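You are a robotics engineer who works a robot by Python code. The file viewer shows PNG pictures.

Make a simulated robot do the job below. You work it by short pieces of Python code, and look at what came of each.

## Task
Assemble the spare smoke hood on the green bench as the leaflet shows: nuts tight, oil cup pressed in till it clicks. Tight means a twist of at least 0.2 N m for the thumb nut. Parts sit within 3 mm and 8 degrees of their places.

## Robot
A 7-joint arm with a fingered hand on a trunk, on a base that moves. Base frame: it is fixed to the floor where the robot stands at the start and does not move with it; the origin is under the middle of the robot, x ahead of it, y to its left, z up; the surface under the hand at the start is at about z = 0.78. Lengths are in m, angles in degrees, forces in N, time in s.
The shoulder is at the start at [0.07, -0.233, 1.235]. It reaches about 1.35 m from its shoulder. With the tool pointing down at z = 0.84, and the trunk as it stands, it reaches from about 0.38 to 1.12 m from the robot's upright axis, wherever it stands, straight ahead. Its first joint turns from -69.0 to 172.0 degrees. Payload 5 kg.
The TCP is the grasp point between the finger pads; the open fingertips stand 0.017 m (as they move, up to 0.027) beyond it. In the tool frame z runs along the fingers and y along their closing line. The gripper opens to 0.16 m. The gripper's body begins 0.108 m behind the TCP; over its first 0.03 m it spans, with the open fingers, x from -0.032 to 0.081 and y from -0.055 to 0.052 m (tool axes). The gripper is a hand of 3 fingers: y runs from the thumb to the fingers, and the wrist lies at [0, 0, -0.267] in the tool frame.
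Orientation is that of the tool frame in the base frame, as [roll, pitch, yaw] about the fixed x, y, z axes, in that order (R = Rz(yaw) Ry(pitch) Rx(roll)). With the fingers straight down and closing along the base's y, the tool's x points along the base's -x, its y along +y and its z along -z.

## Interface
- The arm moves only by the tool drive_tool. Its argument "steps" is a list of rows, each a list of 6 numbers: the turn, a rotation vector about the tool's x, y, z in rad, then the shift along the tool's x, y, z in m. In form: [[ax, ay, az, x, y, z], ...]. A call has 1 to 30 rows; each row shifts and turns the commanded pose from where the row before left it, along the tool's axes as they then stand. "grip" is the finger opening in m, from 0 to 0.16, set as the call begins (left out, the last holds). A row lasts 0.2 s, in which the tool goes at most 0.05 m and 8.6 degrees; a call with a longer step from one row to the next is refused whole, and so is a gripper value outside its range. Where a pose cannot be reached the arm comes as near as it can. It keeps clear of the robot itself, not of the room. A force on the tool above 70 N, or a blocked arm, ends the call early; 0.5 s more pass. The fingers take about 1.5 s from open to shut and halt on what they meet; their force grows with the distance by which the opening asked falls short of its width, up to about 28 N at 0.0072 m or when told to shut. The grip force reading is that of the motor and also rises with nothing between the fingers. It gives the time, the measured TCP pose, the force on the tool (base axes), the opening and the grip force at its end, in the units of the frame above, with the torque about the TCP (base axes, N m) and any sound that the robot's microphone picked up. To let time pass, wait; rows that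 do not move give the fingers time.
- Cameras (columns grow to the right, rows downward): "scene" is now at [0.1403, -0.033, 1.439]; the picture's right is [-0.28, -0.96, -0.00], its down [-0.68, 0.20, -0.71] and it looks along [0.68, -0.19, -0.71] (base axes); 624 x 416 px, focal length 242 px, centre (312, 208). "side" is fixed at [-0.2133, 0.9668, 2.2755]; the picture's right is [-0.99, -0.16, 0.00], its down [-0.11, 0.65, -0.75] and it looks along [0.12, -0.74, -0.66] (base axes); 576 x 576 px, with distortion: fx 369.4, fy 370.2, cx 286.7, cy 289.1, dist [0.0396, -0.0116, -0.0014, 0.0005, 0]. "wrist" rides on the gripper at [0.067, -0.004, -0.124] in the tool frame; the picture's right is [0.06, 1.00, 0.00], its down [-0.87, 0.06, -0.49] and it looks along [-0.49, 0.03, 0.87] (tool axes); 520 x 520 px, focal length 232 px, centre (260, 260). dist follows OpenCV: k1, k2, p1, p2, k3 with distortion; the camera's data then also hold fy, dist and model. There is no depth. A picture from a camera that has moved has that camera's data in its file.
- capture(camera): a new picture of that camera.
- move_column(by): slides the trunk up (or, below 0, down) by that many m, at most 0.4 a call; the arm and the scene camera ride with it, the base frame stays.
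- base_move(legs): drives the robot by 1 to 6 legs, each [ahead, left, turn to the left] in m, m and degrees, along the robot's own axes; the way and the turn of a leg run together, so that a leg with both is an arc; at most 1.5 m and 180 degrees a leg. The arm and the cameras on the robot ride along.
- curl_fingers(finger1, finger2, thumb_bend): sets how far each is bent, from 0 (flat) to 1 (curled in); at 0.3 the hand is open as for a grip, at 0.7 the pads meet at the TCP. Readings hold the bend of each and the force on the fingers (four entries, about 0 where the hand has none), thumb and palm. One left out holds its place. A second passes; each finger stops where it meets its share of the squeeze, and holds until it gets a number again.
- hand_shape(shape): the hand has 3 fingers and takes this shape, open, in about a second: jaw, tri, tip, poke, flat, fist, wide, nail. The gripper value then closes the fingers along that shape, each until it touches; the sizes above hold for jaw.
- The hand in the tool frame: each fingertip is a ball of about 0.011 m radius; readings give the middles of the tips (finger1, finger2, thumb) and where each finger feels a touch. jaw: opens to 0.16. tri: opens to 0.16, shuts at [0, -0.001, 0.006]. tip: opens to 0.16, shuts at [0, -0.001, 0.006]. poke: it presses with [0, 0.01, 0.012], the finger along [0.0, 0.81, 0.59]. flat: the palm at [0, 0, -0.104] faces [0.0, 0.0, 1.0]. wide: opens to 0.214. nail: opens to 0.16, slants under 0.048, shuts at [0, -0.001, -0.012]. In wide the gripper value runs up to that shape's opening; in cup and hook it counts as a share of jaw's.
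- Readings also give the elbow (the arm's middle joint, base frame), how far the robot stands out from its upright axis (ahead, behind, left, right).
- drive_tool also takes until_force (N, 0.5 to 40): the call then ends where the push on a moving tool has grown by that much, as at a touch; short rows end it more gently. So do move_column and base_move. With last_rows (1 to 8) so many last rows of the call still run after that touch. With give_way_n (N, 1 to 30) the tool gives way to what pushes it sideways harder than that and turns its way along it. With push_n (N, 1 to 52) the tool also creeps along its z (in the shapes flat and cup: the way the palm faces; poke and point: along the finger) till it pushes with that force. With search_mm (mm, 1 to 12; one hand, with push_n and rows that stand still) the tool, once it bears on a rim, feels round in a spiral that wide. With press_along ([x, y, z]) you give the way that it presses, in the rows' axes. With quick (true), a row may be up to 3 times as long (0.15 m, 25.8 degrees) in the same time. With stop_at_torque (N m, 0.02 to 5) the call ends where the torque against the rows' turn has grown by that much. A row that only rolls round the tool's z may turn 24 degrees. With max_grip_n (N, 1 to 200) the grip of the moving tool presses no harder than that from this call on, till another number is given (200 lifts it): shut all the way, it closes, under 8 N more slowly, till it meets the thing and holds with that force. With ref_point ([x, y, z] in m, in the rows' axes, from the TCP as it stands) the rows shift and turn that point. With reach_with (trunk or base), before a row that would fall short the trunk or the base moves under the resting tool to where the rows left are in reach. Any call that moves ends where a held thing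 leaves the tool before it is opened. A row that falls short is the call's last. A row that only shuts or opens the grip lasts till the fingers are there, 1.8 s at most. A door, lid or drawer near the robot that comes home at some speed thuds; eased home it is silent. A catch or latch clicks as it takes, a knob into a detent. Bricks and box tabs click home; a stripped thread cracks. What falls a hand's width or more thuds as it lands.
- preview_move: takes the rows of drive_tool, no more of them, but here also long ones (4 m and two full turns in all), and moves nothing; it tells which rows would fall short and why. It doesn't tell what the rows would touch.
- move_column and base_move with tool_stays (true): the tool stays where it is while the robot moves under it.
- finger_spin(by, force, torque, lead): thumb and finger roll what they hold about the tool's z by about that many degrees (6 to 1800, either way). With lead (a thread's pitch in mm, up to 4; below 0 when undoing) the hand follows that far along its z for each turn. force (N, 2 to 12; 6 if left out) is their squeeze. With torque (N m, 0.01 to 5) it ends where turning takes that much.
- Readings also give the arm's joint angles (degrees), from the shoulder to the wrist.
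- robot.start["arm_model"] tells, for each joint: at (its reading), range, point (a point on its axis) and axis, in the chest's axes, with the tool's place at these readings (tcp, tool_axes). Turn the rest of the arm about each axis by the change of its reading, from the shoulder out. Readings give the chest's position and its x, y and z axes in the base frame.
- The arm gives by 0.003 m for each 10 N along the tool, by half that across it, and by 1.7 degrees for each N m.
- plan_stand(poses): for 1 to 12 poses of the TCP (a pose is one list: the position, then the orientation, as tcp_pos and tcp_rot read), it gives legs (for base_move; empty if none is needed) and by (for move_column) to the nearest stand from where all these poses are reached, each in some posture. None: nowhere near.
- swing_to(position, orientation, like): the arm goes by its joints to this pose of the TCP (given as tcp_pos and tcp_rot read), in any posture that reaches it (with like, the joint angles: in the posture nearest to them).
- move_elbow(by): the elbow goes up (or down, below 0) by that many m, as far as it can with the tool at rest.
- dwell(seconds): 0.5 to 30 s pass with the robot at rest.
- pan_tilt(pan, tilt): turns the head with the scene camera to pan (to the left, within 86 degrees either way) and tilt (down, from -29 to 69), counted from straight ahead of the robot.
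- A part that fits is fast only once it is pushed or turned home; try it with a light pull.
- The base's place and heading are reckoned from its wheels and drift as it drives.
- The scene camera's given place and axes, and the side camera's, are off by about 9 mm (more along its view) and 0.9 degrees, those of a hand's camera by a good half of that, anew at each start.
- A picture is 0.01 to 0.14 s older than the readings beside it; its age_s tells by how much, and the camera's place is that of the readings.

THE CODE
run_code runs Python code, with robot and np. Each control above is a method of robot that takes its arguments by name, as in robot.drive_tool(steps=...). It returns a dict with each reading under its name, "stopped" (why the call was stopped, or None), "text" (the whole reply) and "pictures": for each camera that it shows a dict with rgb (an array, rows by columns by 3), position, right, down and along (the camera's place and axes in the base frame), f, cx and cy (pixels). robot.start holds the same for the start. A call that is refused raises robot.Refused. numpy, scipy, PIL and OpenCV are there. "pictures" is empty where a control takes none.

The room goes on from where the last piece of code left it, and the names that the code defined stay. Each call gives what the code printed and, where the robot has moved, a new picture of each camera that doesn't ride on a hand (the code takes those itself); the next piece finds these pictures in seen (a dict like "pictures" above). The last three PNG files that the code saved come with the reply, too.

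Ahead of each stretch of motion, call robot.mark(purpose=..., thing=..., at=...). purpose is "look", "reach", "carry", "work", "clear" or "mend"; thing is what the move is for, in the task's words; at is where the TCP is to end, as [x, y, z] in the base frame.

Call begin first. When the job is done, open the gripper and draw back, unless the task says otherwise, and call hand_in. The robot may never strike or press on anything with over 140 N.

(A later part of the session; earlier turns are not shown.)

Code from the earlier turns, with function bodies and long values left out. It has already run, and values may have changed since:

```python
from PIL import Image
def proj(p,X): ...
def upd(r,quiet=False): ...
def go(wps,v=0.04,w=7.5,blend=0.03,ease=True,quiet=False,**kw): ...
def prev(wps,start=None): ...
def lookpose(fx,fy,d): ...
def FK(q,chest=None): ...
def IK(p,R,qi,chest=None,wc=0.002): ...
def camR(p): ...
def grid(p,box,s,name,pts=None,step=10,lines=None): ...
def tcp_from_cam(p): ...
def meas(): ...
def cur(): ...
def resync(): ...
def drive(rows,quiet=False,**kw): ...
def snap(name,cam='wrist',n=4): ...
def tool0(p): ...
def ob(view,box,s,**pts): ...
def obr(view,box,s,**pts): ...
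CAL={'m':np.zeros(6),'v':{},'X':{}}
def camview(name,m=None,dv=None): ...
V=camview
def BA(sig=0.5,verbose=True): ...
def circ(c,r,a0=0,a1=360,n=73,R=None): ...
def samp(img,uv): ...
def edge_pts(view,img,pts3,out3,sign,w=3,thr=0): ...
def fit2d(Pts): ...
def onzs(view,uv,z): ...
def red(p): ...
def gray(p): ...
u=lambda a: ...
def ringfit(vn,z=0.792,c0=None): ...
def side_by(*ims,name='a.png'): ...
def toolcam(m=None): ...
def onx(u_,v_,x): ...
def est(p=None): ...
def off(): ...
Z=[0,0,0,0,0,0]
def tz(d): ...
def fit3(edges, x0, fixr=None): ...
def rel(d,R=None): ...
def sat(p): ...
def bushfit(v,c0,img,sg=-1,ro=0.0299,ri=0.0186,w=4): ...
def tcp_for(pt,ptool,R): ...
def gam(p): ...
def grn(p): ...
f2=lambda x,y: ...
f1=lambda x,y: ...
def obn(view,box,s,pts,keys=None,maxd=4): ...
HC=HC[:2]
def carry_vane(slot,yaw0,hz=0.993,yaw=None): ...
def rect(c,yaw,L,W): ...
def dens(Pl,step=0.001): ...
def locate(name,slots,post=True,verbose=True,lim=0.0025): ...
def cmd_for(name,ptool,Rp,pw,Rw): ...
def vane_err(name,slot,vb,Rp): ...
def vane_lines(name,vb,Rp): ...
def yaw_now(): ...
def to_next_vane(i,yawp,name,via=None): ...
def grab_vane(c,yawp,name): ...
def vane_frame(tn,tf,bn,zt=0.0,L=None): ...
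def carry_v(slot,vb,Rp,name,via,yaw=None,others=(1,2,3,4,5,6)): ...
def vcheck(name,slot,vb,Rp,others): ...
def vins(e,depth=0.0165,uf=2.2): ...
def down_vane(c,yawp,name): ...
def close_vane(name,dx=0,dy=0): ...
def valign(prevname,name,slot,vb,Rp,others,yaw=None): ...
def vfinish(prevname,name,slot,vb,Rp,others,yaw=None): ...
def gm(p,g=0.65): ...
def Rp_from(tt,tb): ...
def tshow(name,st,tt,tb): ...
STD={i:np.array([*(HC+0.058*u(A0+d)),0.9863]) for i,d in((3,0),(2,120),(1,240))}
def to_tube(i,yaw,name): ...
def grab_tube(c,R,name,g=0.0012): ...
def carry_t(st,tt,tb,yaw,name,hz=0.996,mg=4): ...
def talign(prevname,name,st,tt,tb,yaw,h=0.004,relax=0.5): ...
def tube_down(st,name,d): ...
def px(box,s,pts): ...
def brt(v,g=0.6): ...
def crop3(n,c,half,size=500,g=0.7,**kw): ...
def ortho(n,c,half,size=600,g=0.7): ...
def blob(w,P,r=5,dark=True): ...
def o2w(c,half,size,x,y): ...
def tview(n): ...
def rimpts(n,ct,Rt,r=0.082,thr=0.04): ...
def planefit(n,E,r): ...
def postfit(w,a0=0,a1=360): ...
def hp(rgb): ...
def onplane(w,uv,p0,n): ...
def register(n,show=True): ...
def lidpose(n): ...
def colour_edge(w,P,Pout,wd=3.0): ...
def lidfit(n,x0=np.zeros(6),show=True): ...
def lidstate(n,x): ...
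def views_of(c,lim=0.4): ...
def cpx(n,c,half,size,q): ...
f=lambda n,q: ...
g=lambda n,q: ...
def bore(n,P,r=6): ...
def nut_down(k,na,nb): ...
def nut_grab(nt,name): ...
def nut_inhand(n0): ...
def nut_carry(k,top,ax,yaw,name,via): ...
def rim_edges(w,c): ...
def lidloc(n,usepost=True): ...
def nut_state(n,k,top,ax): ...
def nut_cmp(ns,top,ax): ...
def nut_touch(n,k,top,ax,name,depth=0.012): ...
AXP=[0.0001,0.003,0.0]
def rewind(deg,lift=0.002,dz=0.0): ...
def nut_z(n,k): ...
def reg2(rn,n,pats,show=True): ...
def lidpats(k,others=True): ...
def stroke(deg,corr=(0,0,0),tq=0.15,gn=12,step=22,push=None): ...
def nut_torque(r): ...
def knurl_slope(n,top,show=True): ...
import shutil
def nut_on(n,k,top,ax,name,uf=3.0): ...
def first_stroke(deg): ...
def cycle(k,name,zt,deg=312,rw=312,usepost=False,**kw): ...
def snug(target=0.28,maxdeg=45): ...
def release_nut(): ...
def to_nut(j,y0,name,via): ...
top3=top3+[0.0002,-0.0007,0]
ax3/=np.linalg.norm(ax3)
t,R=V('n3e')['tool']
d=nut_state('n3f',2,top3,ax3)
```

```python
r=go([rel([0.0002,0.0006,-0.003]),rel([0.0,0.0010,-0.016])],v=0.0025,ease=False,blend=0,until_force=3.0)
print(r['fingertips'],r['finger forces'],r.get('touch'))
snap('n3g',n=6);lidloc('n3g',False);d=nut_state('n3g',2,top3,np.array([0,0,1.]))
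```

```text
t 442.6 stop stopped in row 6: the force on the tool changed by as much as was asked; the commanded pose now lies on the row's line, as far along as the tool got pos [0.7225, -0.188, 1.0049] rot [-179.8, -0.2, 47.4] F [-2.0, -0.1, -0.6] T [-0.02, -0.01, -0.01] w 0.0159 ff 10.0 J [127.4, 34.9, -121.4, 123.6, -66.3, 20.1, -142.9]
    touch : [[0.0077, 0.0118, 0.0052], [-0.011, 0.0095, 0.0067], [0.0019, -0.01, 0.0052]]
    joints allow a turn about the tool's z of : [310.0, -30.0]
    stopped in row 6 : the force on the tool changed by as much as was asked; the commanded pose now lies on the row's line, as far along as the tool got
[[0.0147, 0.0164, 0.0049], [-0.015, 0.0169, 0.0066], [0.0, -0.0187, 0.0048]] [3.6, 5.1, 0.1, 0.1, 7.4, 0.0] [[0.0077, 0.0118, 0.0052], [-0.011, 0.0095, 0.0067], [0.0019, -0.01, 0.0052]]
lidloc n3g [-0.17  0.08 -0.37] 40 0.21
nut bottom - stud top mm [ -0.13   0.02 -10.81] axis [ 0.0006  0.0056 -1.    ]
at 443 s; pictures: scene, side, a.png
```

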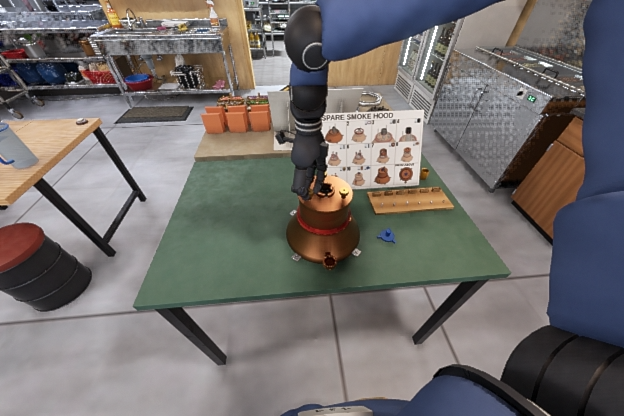

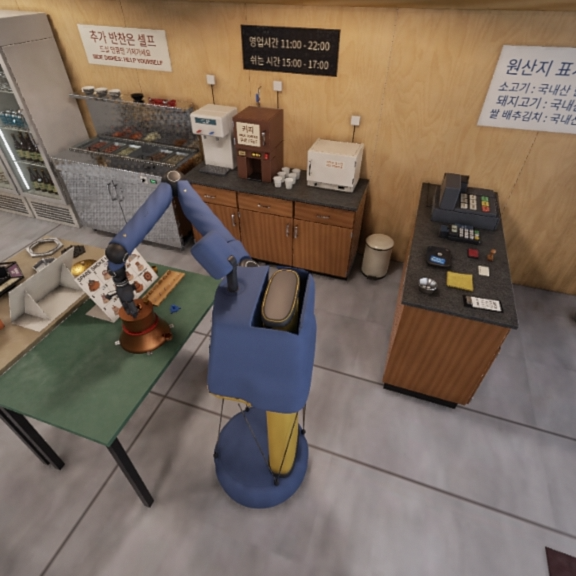

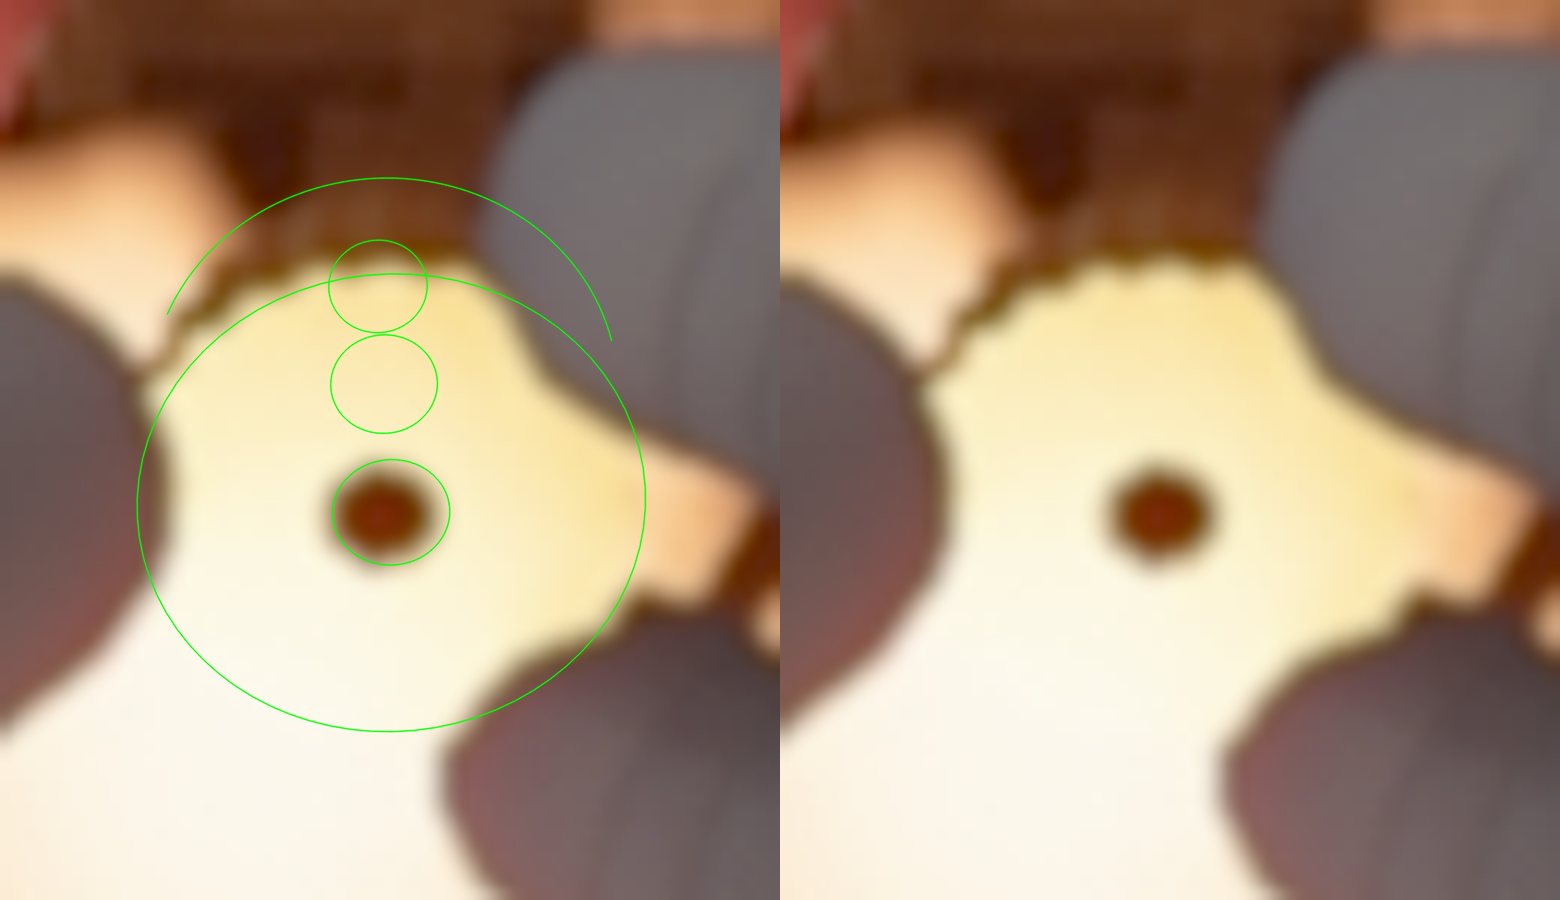

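```python
robot.mark(purpose='work',thing='thumb nut',at=[*STD[2][:2],0.999])
r=first_stroke(298);tot=298
names=[]
for nm,zt in [('n3h',1.0016),('n3i',1.001),('n3j',1.0004)]:
    if r['stopped']: break
    r=cycle(2,nm,zt,deg=314,rw=314);names.append(nm);tot+=314
side_by(*[grid(brt(V(n),0.8),(215,190,315,290),5,None,lines=[proj(V(n),circ([*STD[2][:2],1.001],0.013))]) for n in names])
for n in names: nut_z(n,2)
```

```text
t 446.2 stop None pos [0.7215, -0.1905, 1.0039] rot [179.8, 0.0, 109.5] F [-1.7, -0.9, -0.3] T [-0.02, 0.0, 0.01] w 0.0152 ff 9.7 J [122.1, 37.1, -114.3, 123.5, -72.9, 18.4, 154.2]
    touch : [[0.0078, 0.012, 0.006], [-0.0096, 0.0097, 0.0064], [0.0025, -0.0088, 0.0049]]
    joints allow a turn about the tool's z of : [20.0, -330.0]
t 451.1 stop None pos [0.7202, -0.1876, 1.0056] rot [-179.9, -0.2, 63.8] F [0.8, 0.4, 0.2] T [0.02, 0.01, 0.0] w 0.0284 ff 0.0 J [132.8, 31.8, -129.2, 124.0, -58.9, 21.7, -158.0]
    joints allow a turn about the tool's z of : [330.0, -10.0]
lidloc n3h [ 0.77 -0.77 -0.86] 85 0.48
corr [-0.68399  0.41515  2.34258]
grip 0.0171 8.2 [[0.0076, 0.0119, 0.0048], [-0.0098, 0.0098, 0.0059], [0.0021, -0.0104, 0.0047]] [-1.1, 0.4, -0.4] [-0.01, -0.01, 0.0] [0.7208, -0.1895, 1.0026]
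t 455.9 stop None pos [0.7208, -0.1915, 1.0015] rot [179.7, -0.5, 109.4] F [0.1, 4.5, 0.2] T [0.04, -0.01, 0.06] w 0.0147 ff 12.1 J [122.6, 37.3, -115.4, 123.7, -71.6, 18.4, 154.2]
    touch : [[0.0092, 0.0113, 0.0059], [-0.0102, 0.0098, 0.0061], [0.0012, -0.0089, 0.004]]
    joints allow a turn about the tool's z of : [20.0, -330.0]
t 460.8 stop None pos [0.7209, -0.1892, 1.005] rot [-180.0, -0.2, 63.5] F [0.5, 0.3, -0.3] T [0.0, 0.0, -0.02] w 0.0301 ff 0.1 J [133.7, 31.2, -130.5, 124.1, -57.6, 22.0, -157.6]
    joints allow a turn about the tool's z of : [330.0, -10.0]
lidloc n3i [ 0.57  0.48 -0.42] 87 0.37
corr [-0.43231  0.28741  3.44194]
grip 0.0169 10.3 [[0.0076, 0.0121, 0.006], [-0.0103, 0.0103, 0.0063], [0.0005, -0.0103, 0.0041]] [1.6, -1.0, 0.2] [0.03, 0.02, 0.0] [0.7217, -0.1888, 1.0026]
t 465.4 stop None pos [0.7211, -0.1912, 0.9999] rot [179.8, -0.4, 109.5] F [-3.6, 5.3, -0.8] T [0.03, 0.02, 0.03] w 0.0149 ff 12.4 J [122.5, 37.4, -115.2, 123.6, -71.9, 18.4, 154.0]
    touch : [[0.0088, 0.0129, 0.0064], [-0.0099, 0.0112, 0.0056], [0.0004, -0.0095, 0.004]]
    joints allow a turn about the tool's z of : [20.0, -330.0]
t 471.5 stop None pos [0.7217, -0.1902, 1.0049] rot [-179.9, -0.4, 63.3] F [0.4, -0.7, -0.6] T [-0.02, -0.04, 0.03] w 0.0302 ff 0.0 J [133.4, 31.7, -130.1, 124.0, -58.0, 21.9, -157.7]
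    joints allow a turn about the tool's z of : [330.0, -10.0]
lidloc n3j [ 0.69 -0.16 -0.17] 88 0.43
corr [ 0.38779 -0.71219  4.10212]
grip 0.0171 6.6 [[0.008, 0.0114, 0.0059], [-0.0085, 0.0091, 0.0075], None] [1.0, -0.8, 0.9] [0.0, 0.0, 0.0] [0.7224, -0.1895, 1.002]
t 476.2 stop None pos [0.7212, -0.1922, 1.0003] rot [179.8, -0.2, 109.2] F [-3.5, 2.5, 0.3] T [0.01, 0.02, -0.01] w 0.0137 ff 12.2 J [123.1, 36.9, -116.1, 123.5, -71.3, 18.6, 154.4]
    touch : [[0.0088, 0.0114, 0.0052], [-0.0098, 0.0102, 0.0062], [0.0008, -0.0089, 0.0047]]
    joints allow a turn about the tool's z of : [20.0, -330.0]
n3h nut top z 1.0026 side [-0.2   0.07  0.  ] stud in tool [-0.87  3.59  1.73] tcp [ 0.72176 -0.18743  1.00436]
n3i nut top z 1.0018 side [-0.31  0.1   0.  ] stud in tool [-0.51  3.41  3.25] tcp [ 0.72177 -0.18782  1.00505]
n3j nut top z 1.0011 side [-0.16  0.06  0.  ] stud in tool [0.66 1.98 4.1 ] tcp [ 0.72253 -0.18952  1.00523]
at 476 s; pictures: scene, side, a.png
```

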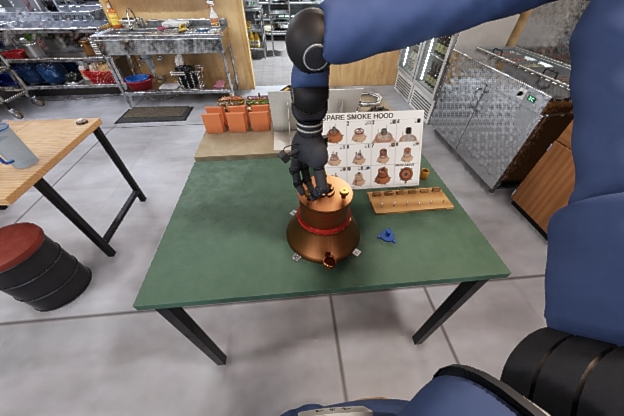

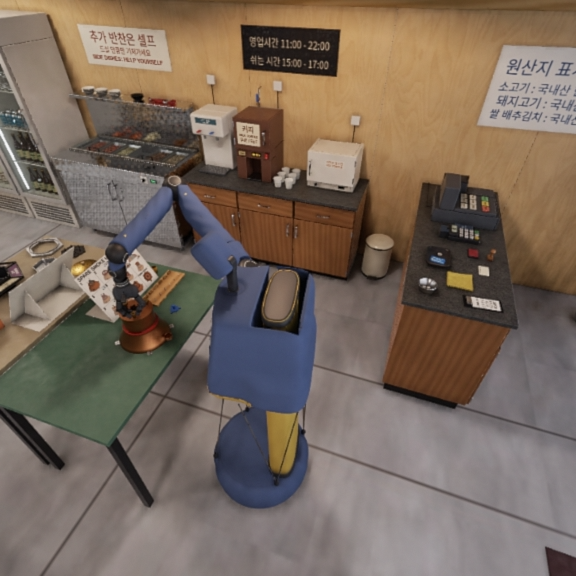

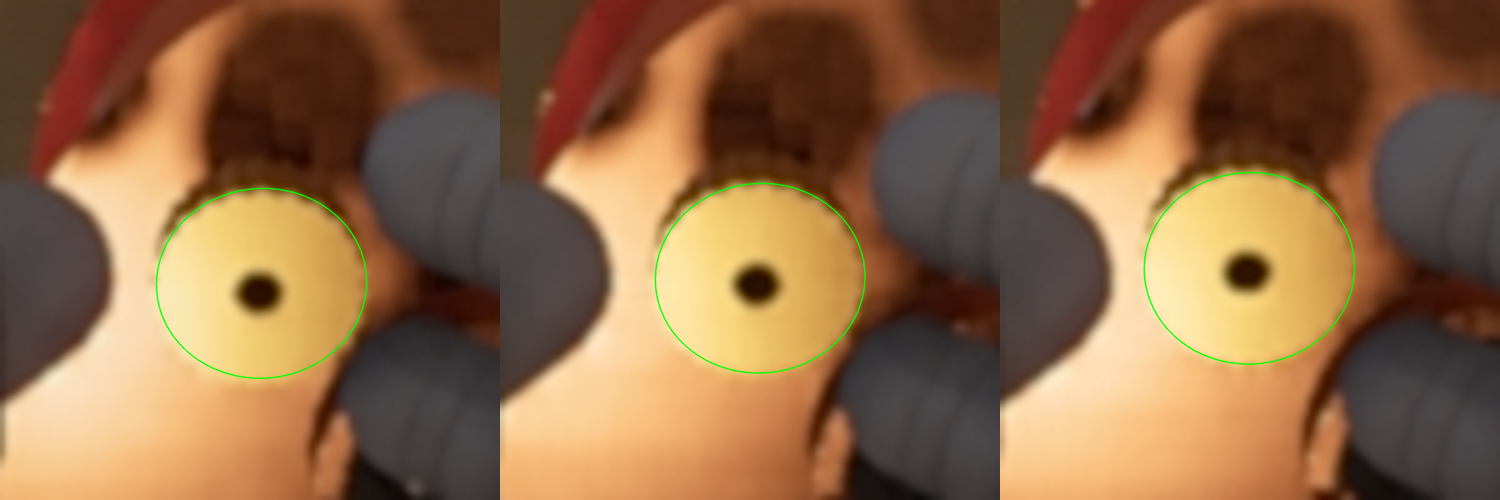

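```python
z=meas()[0][2];up=float(np.clip(1.0045-z,0.001,0.007))
r=rewind(314,lift=up,dz=-up+0.0005)
snap('n3k',n=4);lidloc('n3k',False);nut_z('n3k',2);t,R=V('n3k')['tool']
s=(np.array([*STD[2][:2],0.9998])-t)@R
corr=np.clip([s[0]-0.0001,s[1]-0.003,s[2]],-0.005,0.005)*np.array([0.7,0.7,0.9]);print(corr*1000)
r=drive([[0,0,0,*[float(x) for x in corr]],Z,Z,Z],grip=0.004,max_grip_n=18)
a=[10]+[22]*9+[16,11,8,7]+[6]*3+[5]*10
print(sum(a))
r=drive([[0,0,np.radians(x),0,0,0] for x in a],ref_point=AXP,stop_at_torque=0.27)
print(nut_torque(r),r['finger forces'],r['fingertips'],[l for l in r['text'].split('\n') if 'sound' in l or 'hear' in l])
```

```text
t 480.9 stop None pos [0.7213, -0.1891, 1.005] rot [-179.9, -0.5, 63.6] F [-0.2, 0.0, 0.0] T [0.0, -0.01, -0.02] w 0.0291 ff 0.0 J [134.4, 30.9, -131.4, 124.4, -56.6, 22.0, -157.4]
    joints allow a turn about the tool's z of : [330.0, -10.0]
lidloc n3k [-0.08 -0.72 -0.41] 89 0.41
n3k nut top z 1.0007 side [ 0.01 -0.    0.  ] stud in tool [0.84 3.45 3.74] tcp [ 0.72113 -0.18905  1.00443]
[0.51544 0.31473 4.1668 ]
t 482.8 stop None pos [0.7208, -0.1892, 1.0] rot [180.0, -0.3, 63.5] F [-1.9, 0.0, -0.5] T [-0.03, -0.03, -0.01] w 0.0146 ff 17.9 J [132.7, 31.6, -129.8, 124.2, -58.3, 21.1, -157.5]
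    mean force : [-0.09, 0.11, 0.01]
    touch : [[0.0089, 0.0096, 0.0059], [-0.0105, 0.0108, 0.0062], [0.0008, -0.0095, 0.0047]]
    joints allow a turn about the tool's z of : [330.0, -10.0]
   meas-cmd mm [-1.  -0.5 -0.8] [-0.22 -0.   -0.1 ]
318
t 487.4 stop stopped in row 16: the torque grew by the amount asked; the commanded pose is now the measured one pos [0.7235, -0.1938, 0.9988] rot [-179.8, -0.3, 167.9] F [-2.5, -0.2, 0.9] T [0.02, 0.04, 0.17] w 0.0137 ff 17.8 J [122.0, 37.1, -114.8, 123.0, -72.8, 18.6, 95.2]
    touch : [[0.0083, 0.0104, 0.005], [-0.0115, 0.011, 0.0062], [0.0009, -0.0091, 0.0056]]
    joints allow a turn about the tool's z of : [70.0, -270.0]
    stopped in row 16 : the torque grew by the amount asked; the commanded pose is now the measured one
0.1627204419977983 [12.9, 9.0, 0.1, 0.0, 17.8, 0.1] [[0.0149, 0.0154, 0.0053], [-0.0149, 0.0167, 0.0058], [-0.0008, -0.0181, 0.0051]] []
at 487 s; pictures: scene, side
```

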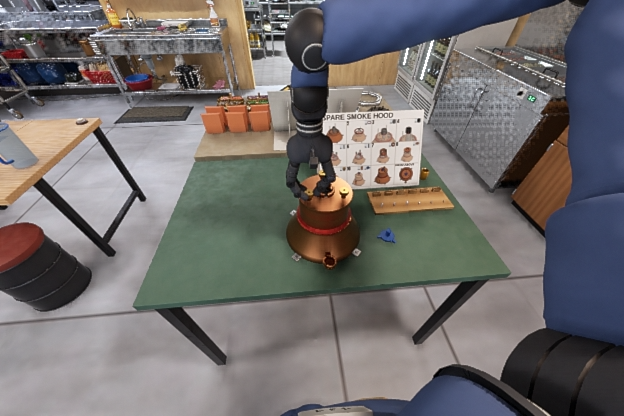

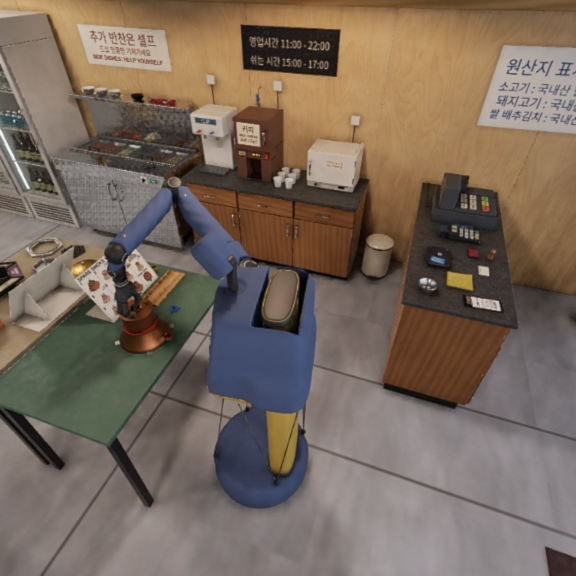

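```python
r=drive([[0,0,np.radians(2.5),0,0,0]]*5,ref_point=AXP,stop_at_torque=0.22,grip=0.0,max_grip_n=20)
print(nut_torque(r),r['finger forces'],r['fingertips'])
r=upd(robot.dwell(seconds=0.5));print(nut_torque(r),[l for l in r['text'].split('\n') if 'sound' in l or 'hear' in l])
snap('n3l');v=V('n3l');grid(brt(v,0.7),(160,140,380,360),4,'a.png');
```

```text
t 489.5 stop None pos [0.721, -0.1925, 1.0001] rot [-180.0, -0.2, 155.6] F [-1.4, 1.6, -0.1] T [0.03, -0.01, 0.34] w 0.0131 ff 19.8 J [123.9, 36.6, -117.3, 123.4, -70.5, 19.0, 107.9]
    touch : [[0.009, 0.0113, 0.0064], [-0.0103, 0.0111, 0.0064], [0.001, -0.0096, 0.0052]]
    joints allow a turn about the tool's z of : [60.0, -280.0]
0.3342801015916467 [17.4, 10.9, 0.1, 0.1, 20.0, 0.0] [[0.0149, 0.0154, 0.0053], [-0.0158, 0.0182, 0.0058], [-0.0008, -0.0181, 0.0051]]
t 490.0 stop None pos [0.721, -0.1925, 1.0001] rot [-180.0, -0.2, 155.6] F [-1.7, 1.7, 0.0] T [0.05, 0.03, 0.33] w 0.0131 ff 20.5 J [123.9, 36.6, -117.3, 123.3, -70.4, 19.1, 107.9]
    mean force : [-1.96, 0.94, 0.35]
    touch : [[0.0088, 0.0108, 0.006], [-0.0107, 0.011, 0.0059], [0.0019, -0.0095, 0.0055]]
0.3233332686917083 []
at 490 s; pictures: scene, side, a.png
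```

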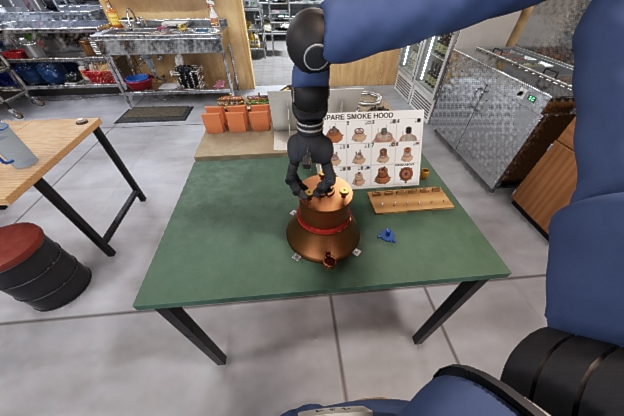

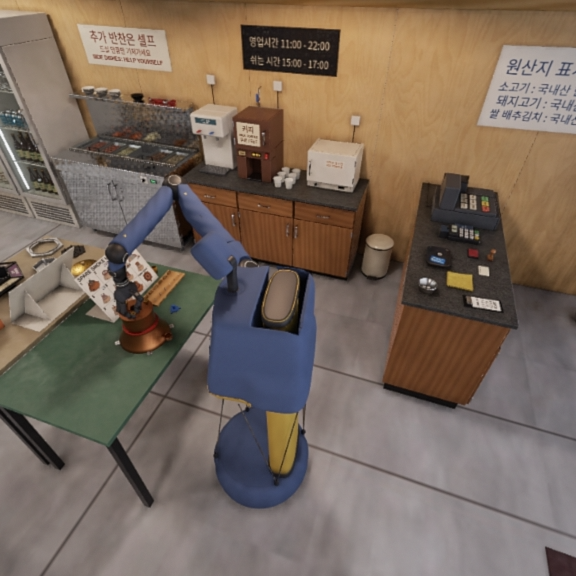

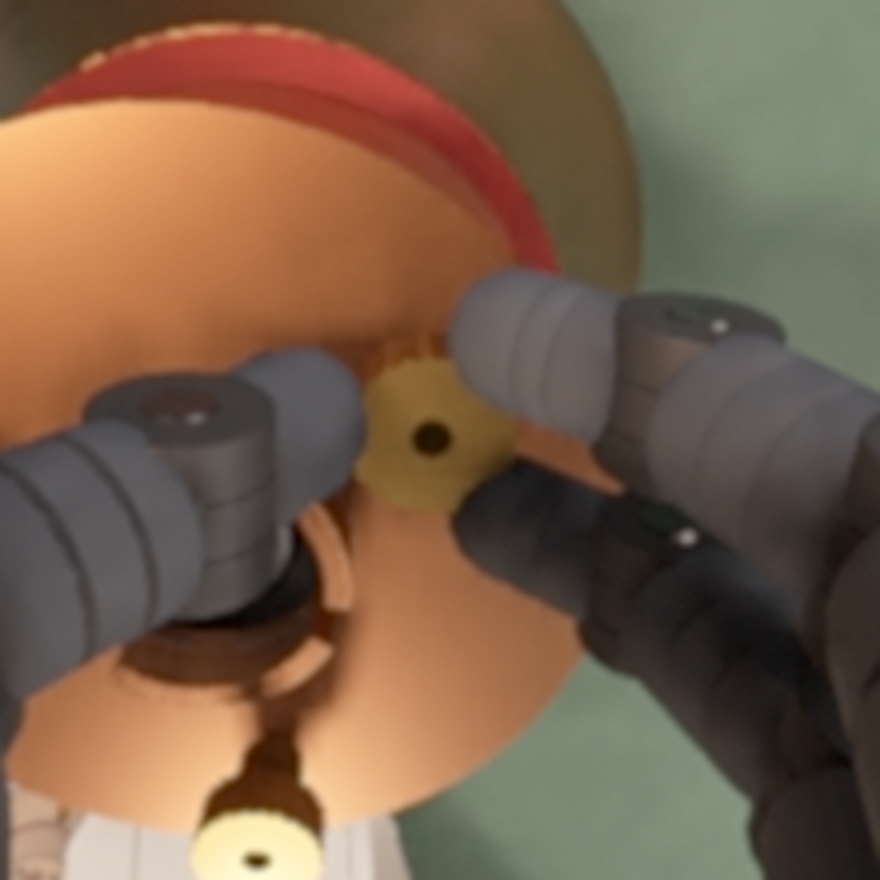

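```python
CUP=np.array([0.917,-0.7615,0.81]);HOL=np.array([0.595,-0.217,0.83])
print([(o[0],o[1],float(o[2]),o[3]) for o in views_of(CUP,0.36)])
print([(o[0],o[1],float(o[2]),o[3]) for o in views_of(HOL,0.31)])
print([(o[0],o[1],float(o[2]),o[3]) for o in views_of([0.663,-0.452,0.80],0.33)])
side_by(grid(brt(V('w2'),0.9),(0,0,520,520),1.5,None),grid(brt(V('w3'),0.9),(0,0,520,520),1.5,None))
```

```text
[('w2', [95.0, 118.0], 0.29, 44), ('k1', [303.0, 271.0], 0.262, 33), ('k2', [340.0, 284.0], 0.206, 39), ('k3', [345.0, 301.0], 0.187, 43), ('v4a', [136.0, 75.0], 0.257, 25), ('v4b', [111.0, 68.0], 0.223, 28), ('v4c', [111.0, 68.0], 0.222, 28), ('v5a', [146.0, 141.0], 0.253, 24), ('v5b', [123.0, 152.0], 0.221, 28), ('v5c', [127.0, 150.0], 0.221, 28), ('v6a', [364.0, 202.0], 0.262, 28), ('v6b', [384.0, 216.0], 0.232, 33), ('v6c', [384.0, 214.0], 0.229, 33), ('n2c', [18.0, 123.0], 0.232, 42), ('n3a', [37.0, 204.0], 0.243, 46), ('n3c', [41.0, 201.0], 0.243, 45)]
[('v2e', [308.0, 251.0], 0.303, 31), ('v3e', [339.0, 194.0], 0.305, 25), ('v3f', [344.0, 198.0], 0.289, 26), ('n1k', [178.0, 94.0], 0.309, 18), ('n1o', [177.0, 94.0], 0.309, 18), ('n1p', [177.0, 93.0], 0.309, 18), ('n3l', [194.0, 78.0], 0.308, 15)]
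[('b1', [245.0, 300.0], 0.271, 39), ('b2', [238.0, 351.0], 0.225, 51), ('b4', [34.0, 175.0], 0.325, 43), ('v1a', [428.0, 224.0], 0.327, 40), ('v1b', [462.0, 240.0], 0.297, 46), ('v2b', [441.0, 280.0], 0.315, 49), ('t1a', [132.0, 152.0], 0.28, 27), ('t1b', [107.0, 156.0], 0.242, 31), ('t3a', [394.0, 259.0], 0.324, 41), ('t3b', [406.0, 292.0], 0.306, 48), ('ld1', [68.0, 246.0], 0.251, 46), ('ld2', [18.0, 280.0], 0.223, 54), ('ld3', [19.0, 282.0], 0.223, 54), ('ld4', [57.0, 255.0], 0.245, 48), ('n1a', [348.0, 369.0], 0.329, 56), ('n1b', [364.0, 396.0], 0.311, 62), ('n1c0', [364.0, 396.0], 0.309, 62), ('n1c', [352.0, 367.0], 0.327, 56)]
at 490 s; pictures: a.png
```

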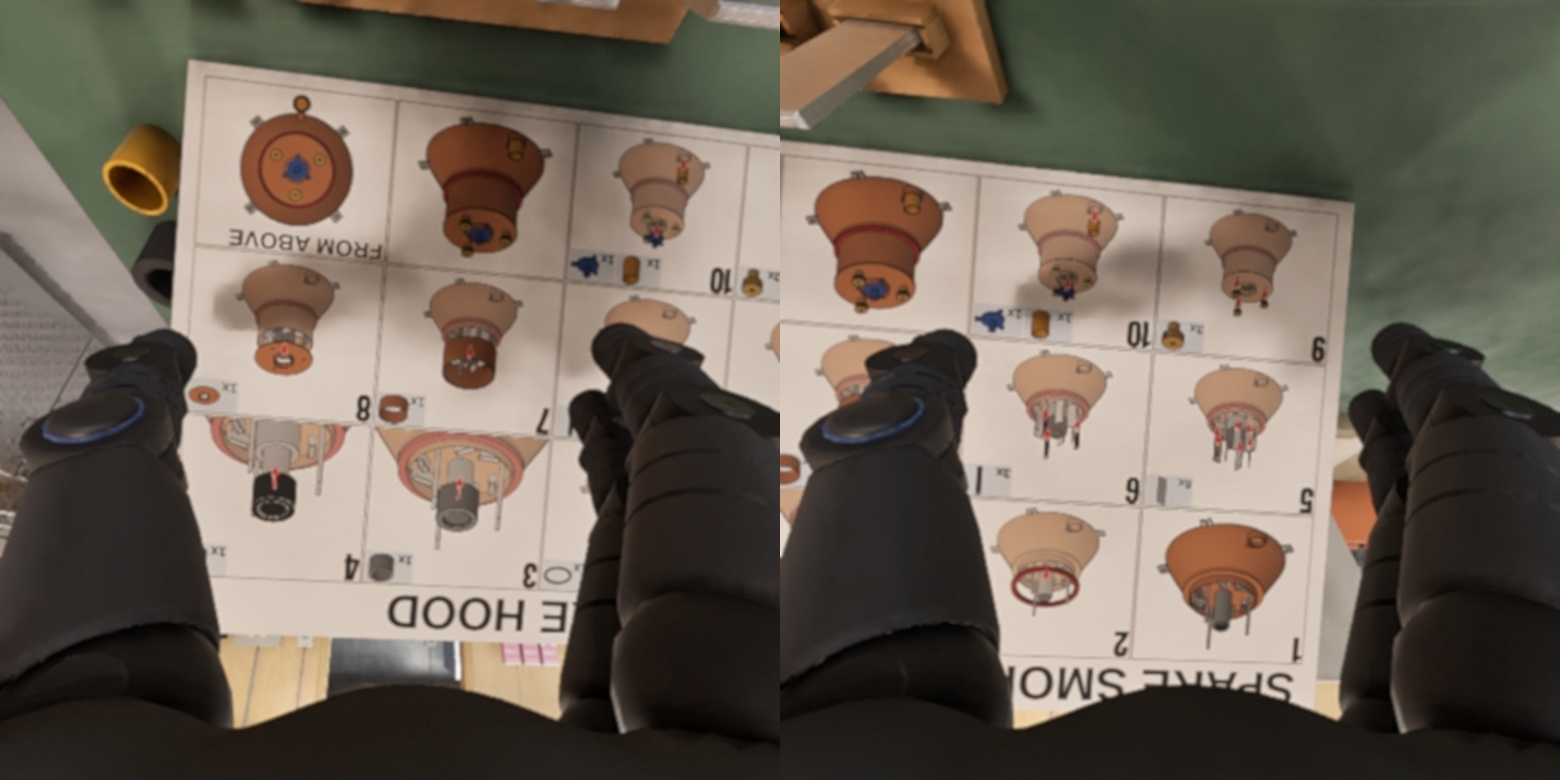

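```python
A=grid(brt(V('w2'),0.9),(130,50,500,200),4.1,None)[::-1,::-1];B=grid(brt(V('w3'),0.9),(0,105,260,240),5.8,None)[::-1,::-1]
w_=min(A.shape[1],B.shape[1]);Image.fromarray(np.vstack([A[:,:w_],B[:,:w_]])).save('a.png')
A=[crop3(n,CUP,0.05,390,g=0.8)[0][:388,:388] for n in ['w2','k1','k2','k3','v5b','v6b','n3a','v4b']]
Image.fromarray(np.vstack([np.hstack(A[:4]),np.hstack(A[4:])])).save('b.png')
print([(o[0],o[1],float(o[2]),o[3]) for o in views_of(HOL,0.6) if o[2]>0.31 and o[3]>28])
A=[crop3(n,HOL,0.05,390,g=0.7)[0][:388,:388] for n in ['v2e','v3e','v3f','n1k','n3l','h2','t2d','b1']]
Image.fromarray(np.vstack([np.hstack(A[:4]),np.hstack(A[4:])])).save('c.png')
```

```text
[('w0', [452.0, 209.0], 0.57, 42), ('k4', [359.0, 233.0], 0.362, 32), ('k5', [373.0, 250.0], 0.319, 36), ('v1a', [451.0, 375.0], 0.479, 63), ('v1b', [478.0, 406.0], 0.463, 68), ('v1c', [147.0, 240.0], 0.351, 35), ('v1d', [130.0, 246.0], 0.342, 34), ('v1e', [119.0, 255.0], 0.321, 37), ('v2a', [445.0, 399.0], 0.51, 66), ('v2b', [462.0, 424.0], 0.496, 69), ('v2c', [284.0, 256.0], 0.325, 30), ('v2d', [304.0, 245.0], 0.321, 29), ('v3a', [432.0, 417.0], 0.549, 67), ('v3b', [443.0, 440.0], 0.533, 71), ('v4a', [419.0, 432.0], 0.584, 69), ('v6d', [104.0, 159.0], 0.347, 36), ('v6e', [79.0, 160.0], 0.334, 34), ('v6f', [67.0, 162.0], 0.318, 36), ('vall', [102.0, 157.0], 0.37, 31), ('t1f', [88.0, 133.0], 0.352, 31), ('t1g', [95.0, 132.0], 0.368, 30), ('t3a', [482.0, 376.0], 0.504, 65), ('t3b', [478.0, 416.0], 0.501, 69), ('t3f', [307.0, 239.0], 0.402, 29), ('t3g', [310.0, 248.0], 0.376, 31), ('sl5', [369.0, 246.0], 0.326, 36), ('sl6', [372.0, 249.0], 0.313, 37), ('sl7', [355.0, 231.0], 0.368, 31), ('ld5', [356.0, 234.0], 0.372, 31), ('ld6', [359.0, 233.0], 0.362, 32), ('ld7', [360.0, 237.0], 0.352, 33), ('ld8',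 [365.0, 241.0], 0.341, 34), ('ld9', [354.0, 229.0], 0.376, 30), ('n2d', [143.0, 250.0], 0.403, 37), ('n2e', [135.0, 257.0], 0.385, 39), ('n2f', [136.0, 258.0], 0.384, 39), ('n2g', [135.0, 256.0], 0.383, 39), ('n2h', [135.0, 256.0], 0.383, 39), ('n2i', [136.0, 256.0], 0.386, 39), ('n2j', [93.0, 70.0], 0.344, 30), ('n3d', [210.0, 254.0], 0.372, 30), ('n3e', [205.0, 257.0], 0.362, 31), ('n3f', [207.0, 256.0], 0.361, 30), ('n3g', [207.0, 259.0], 0.352, 31), ('n3h', [186.0, 243.0], 0.347, 30), ('n3i', [186.0, 242.0], 0.347, 30), ('n3j', [186.0, 242.0], 0.348, 30), ('n3k', [186.0, 242.0], 0.346, 30)]
at 490 s; pictures: a.png, b.png, c.png
```

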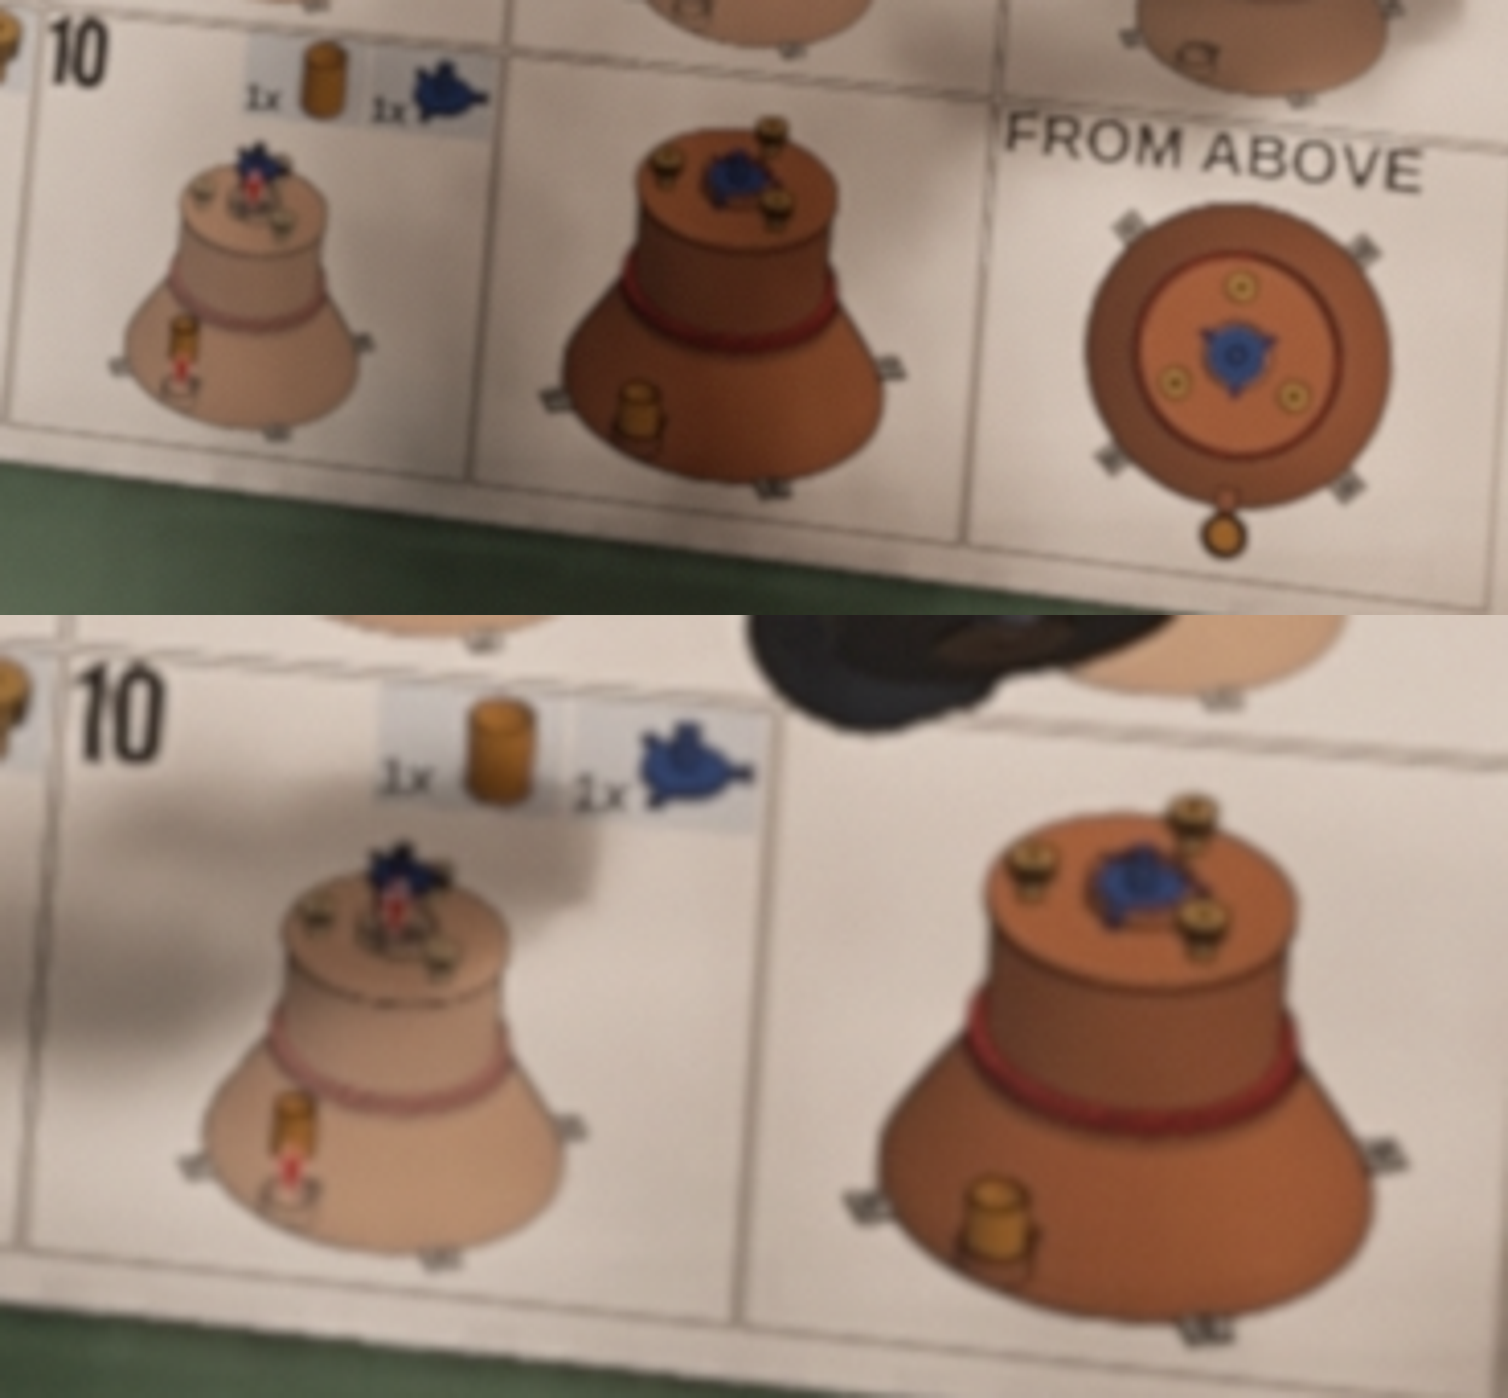

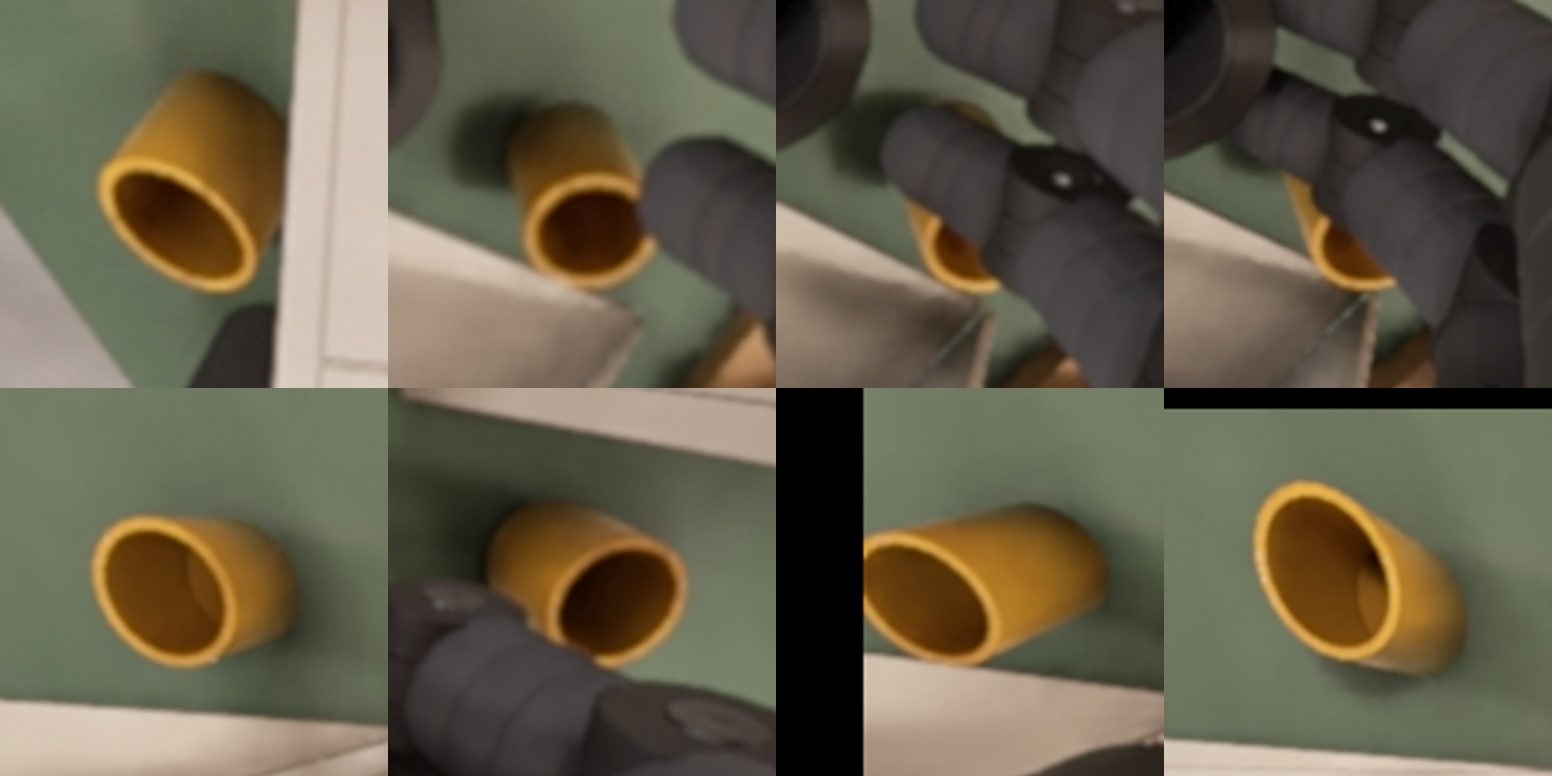

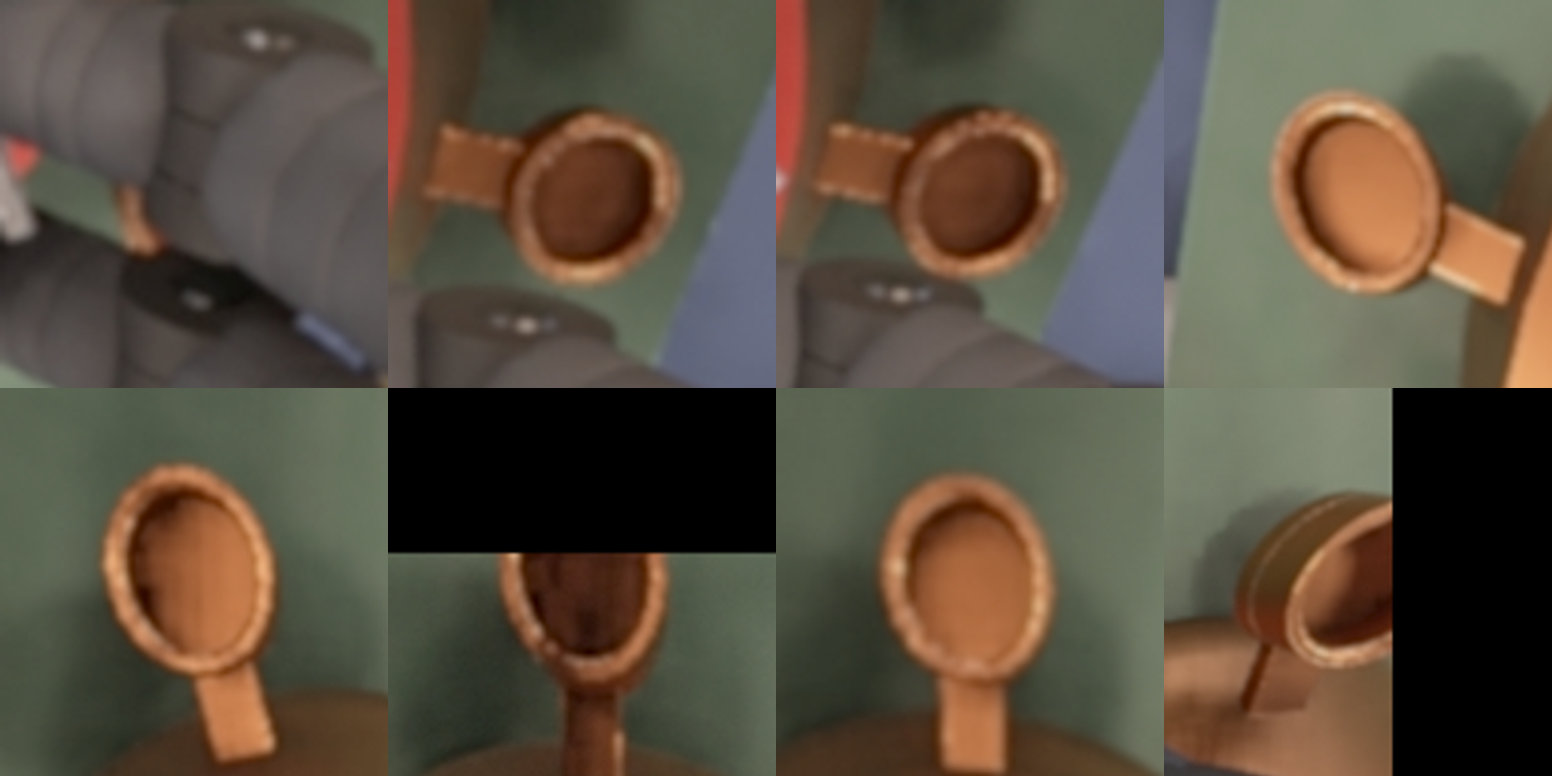

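```python
def circfit(names,c0,r0,wd=2.5,thr=20,iters=3,mask=None):
    x=np.array([*c0,r0])
    for it in range(iters):
        ed=[]
        for n in names:
            w=V(n);E,con,ins=colour_edge(w,circ(x[:3],x[3],n=61),circ(x[:3],x[3]+.002,n=61),wd)
            ok=(con>thr)&(E[:,0]>3)&(E[:,0]<517)&(E[:,1]>3)&(E[:,1]<517)
            if mask is not None:
                uo=proj(w,circ(x[:3],x[3]+.003,n=61));out=np.stack([samp(w['rgb'][...,k].astype(float),np.clip(uo,1,518)) for k in range(3)],-1);ok&=mask(ins,out)
            if ok.sum()>5: ed.append((w,E[ok]))
        x,e=fit3(ed,x)
    return x,e,ed
green=lambda ins,out:(out[:,1]>out[:,0])&(ins[:,0]>1.15*ins[:,1])
xc,e,ed=circfit(['w2','k1','v5b','v6b','n3a','v4b','v5a','v4a','v6a'],[0.917,-0.7615,0.824],0.0165,mask=green);print(xc,e)
xh,e,ed=circfit(['v3e','v3f','n1k','n3l','t2d','t2c','t2e','sl7','n1d'],[0.595,-0.217,0.83],0.022,mask=green);print(xh,e)
print(np.linalg.norm(xh[:2]-HC),np.degrees(np.arctan2(*(xh[:2]-HC)[::-1])))
A=[crop3(n,CUP,0.05,390,g=0.8,lines=[proj(V(n),circ(xc[:3],xc[3])),proj(V(n),circ([*xc[:2],0.782],xc[3]))])[0][:388,:388] for n in ['w2','k1','v5b','n3a']]
B=[crop3(n,HOL,0.05,390,g=0.7,lines=[proj(V(n),circ(xh[:3],xh[3])),proj(V(n),circ(xh[:3],0.017)),proj(V(n),circ(xh[:3]-[0,0,0.016],xh[3]))])[0][:388,:388] for n in ['v3f','n3l','b1','n1d']]
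Image.fromarray(np.vstack([np.hstack(A),np.hstack(B)])).save('a.png')
s=snap('s_h','scene',n=8);grid(brt(s,0.7),(310,240,350,275),24,'b.png');
```

```text
[ 0.91694 -0.76031  0.82412  0.01623] 0.0001746870968258353
[ 0.59393 -0.21697  0.83348  0.02015] 0.0004265032197014393
0.1526644115427772 169.64646925522547
at 490 s; pictures: a.png, b.png
```

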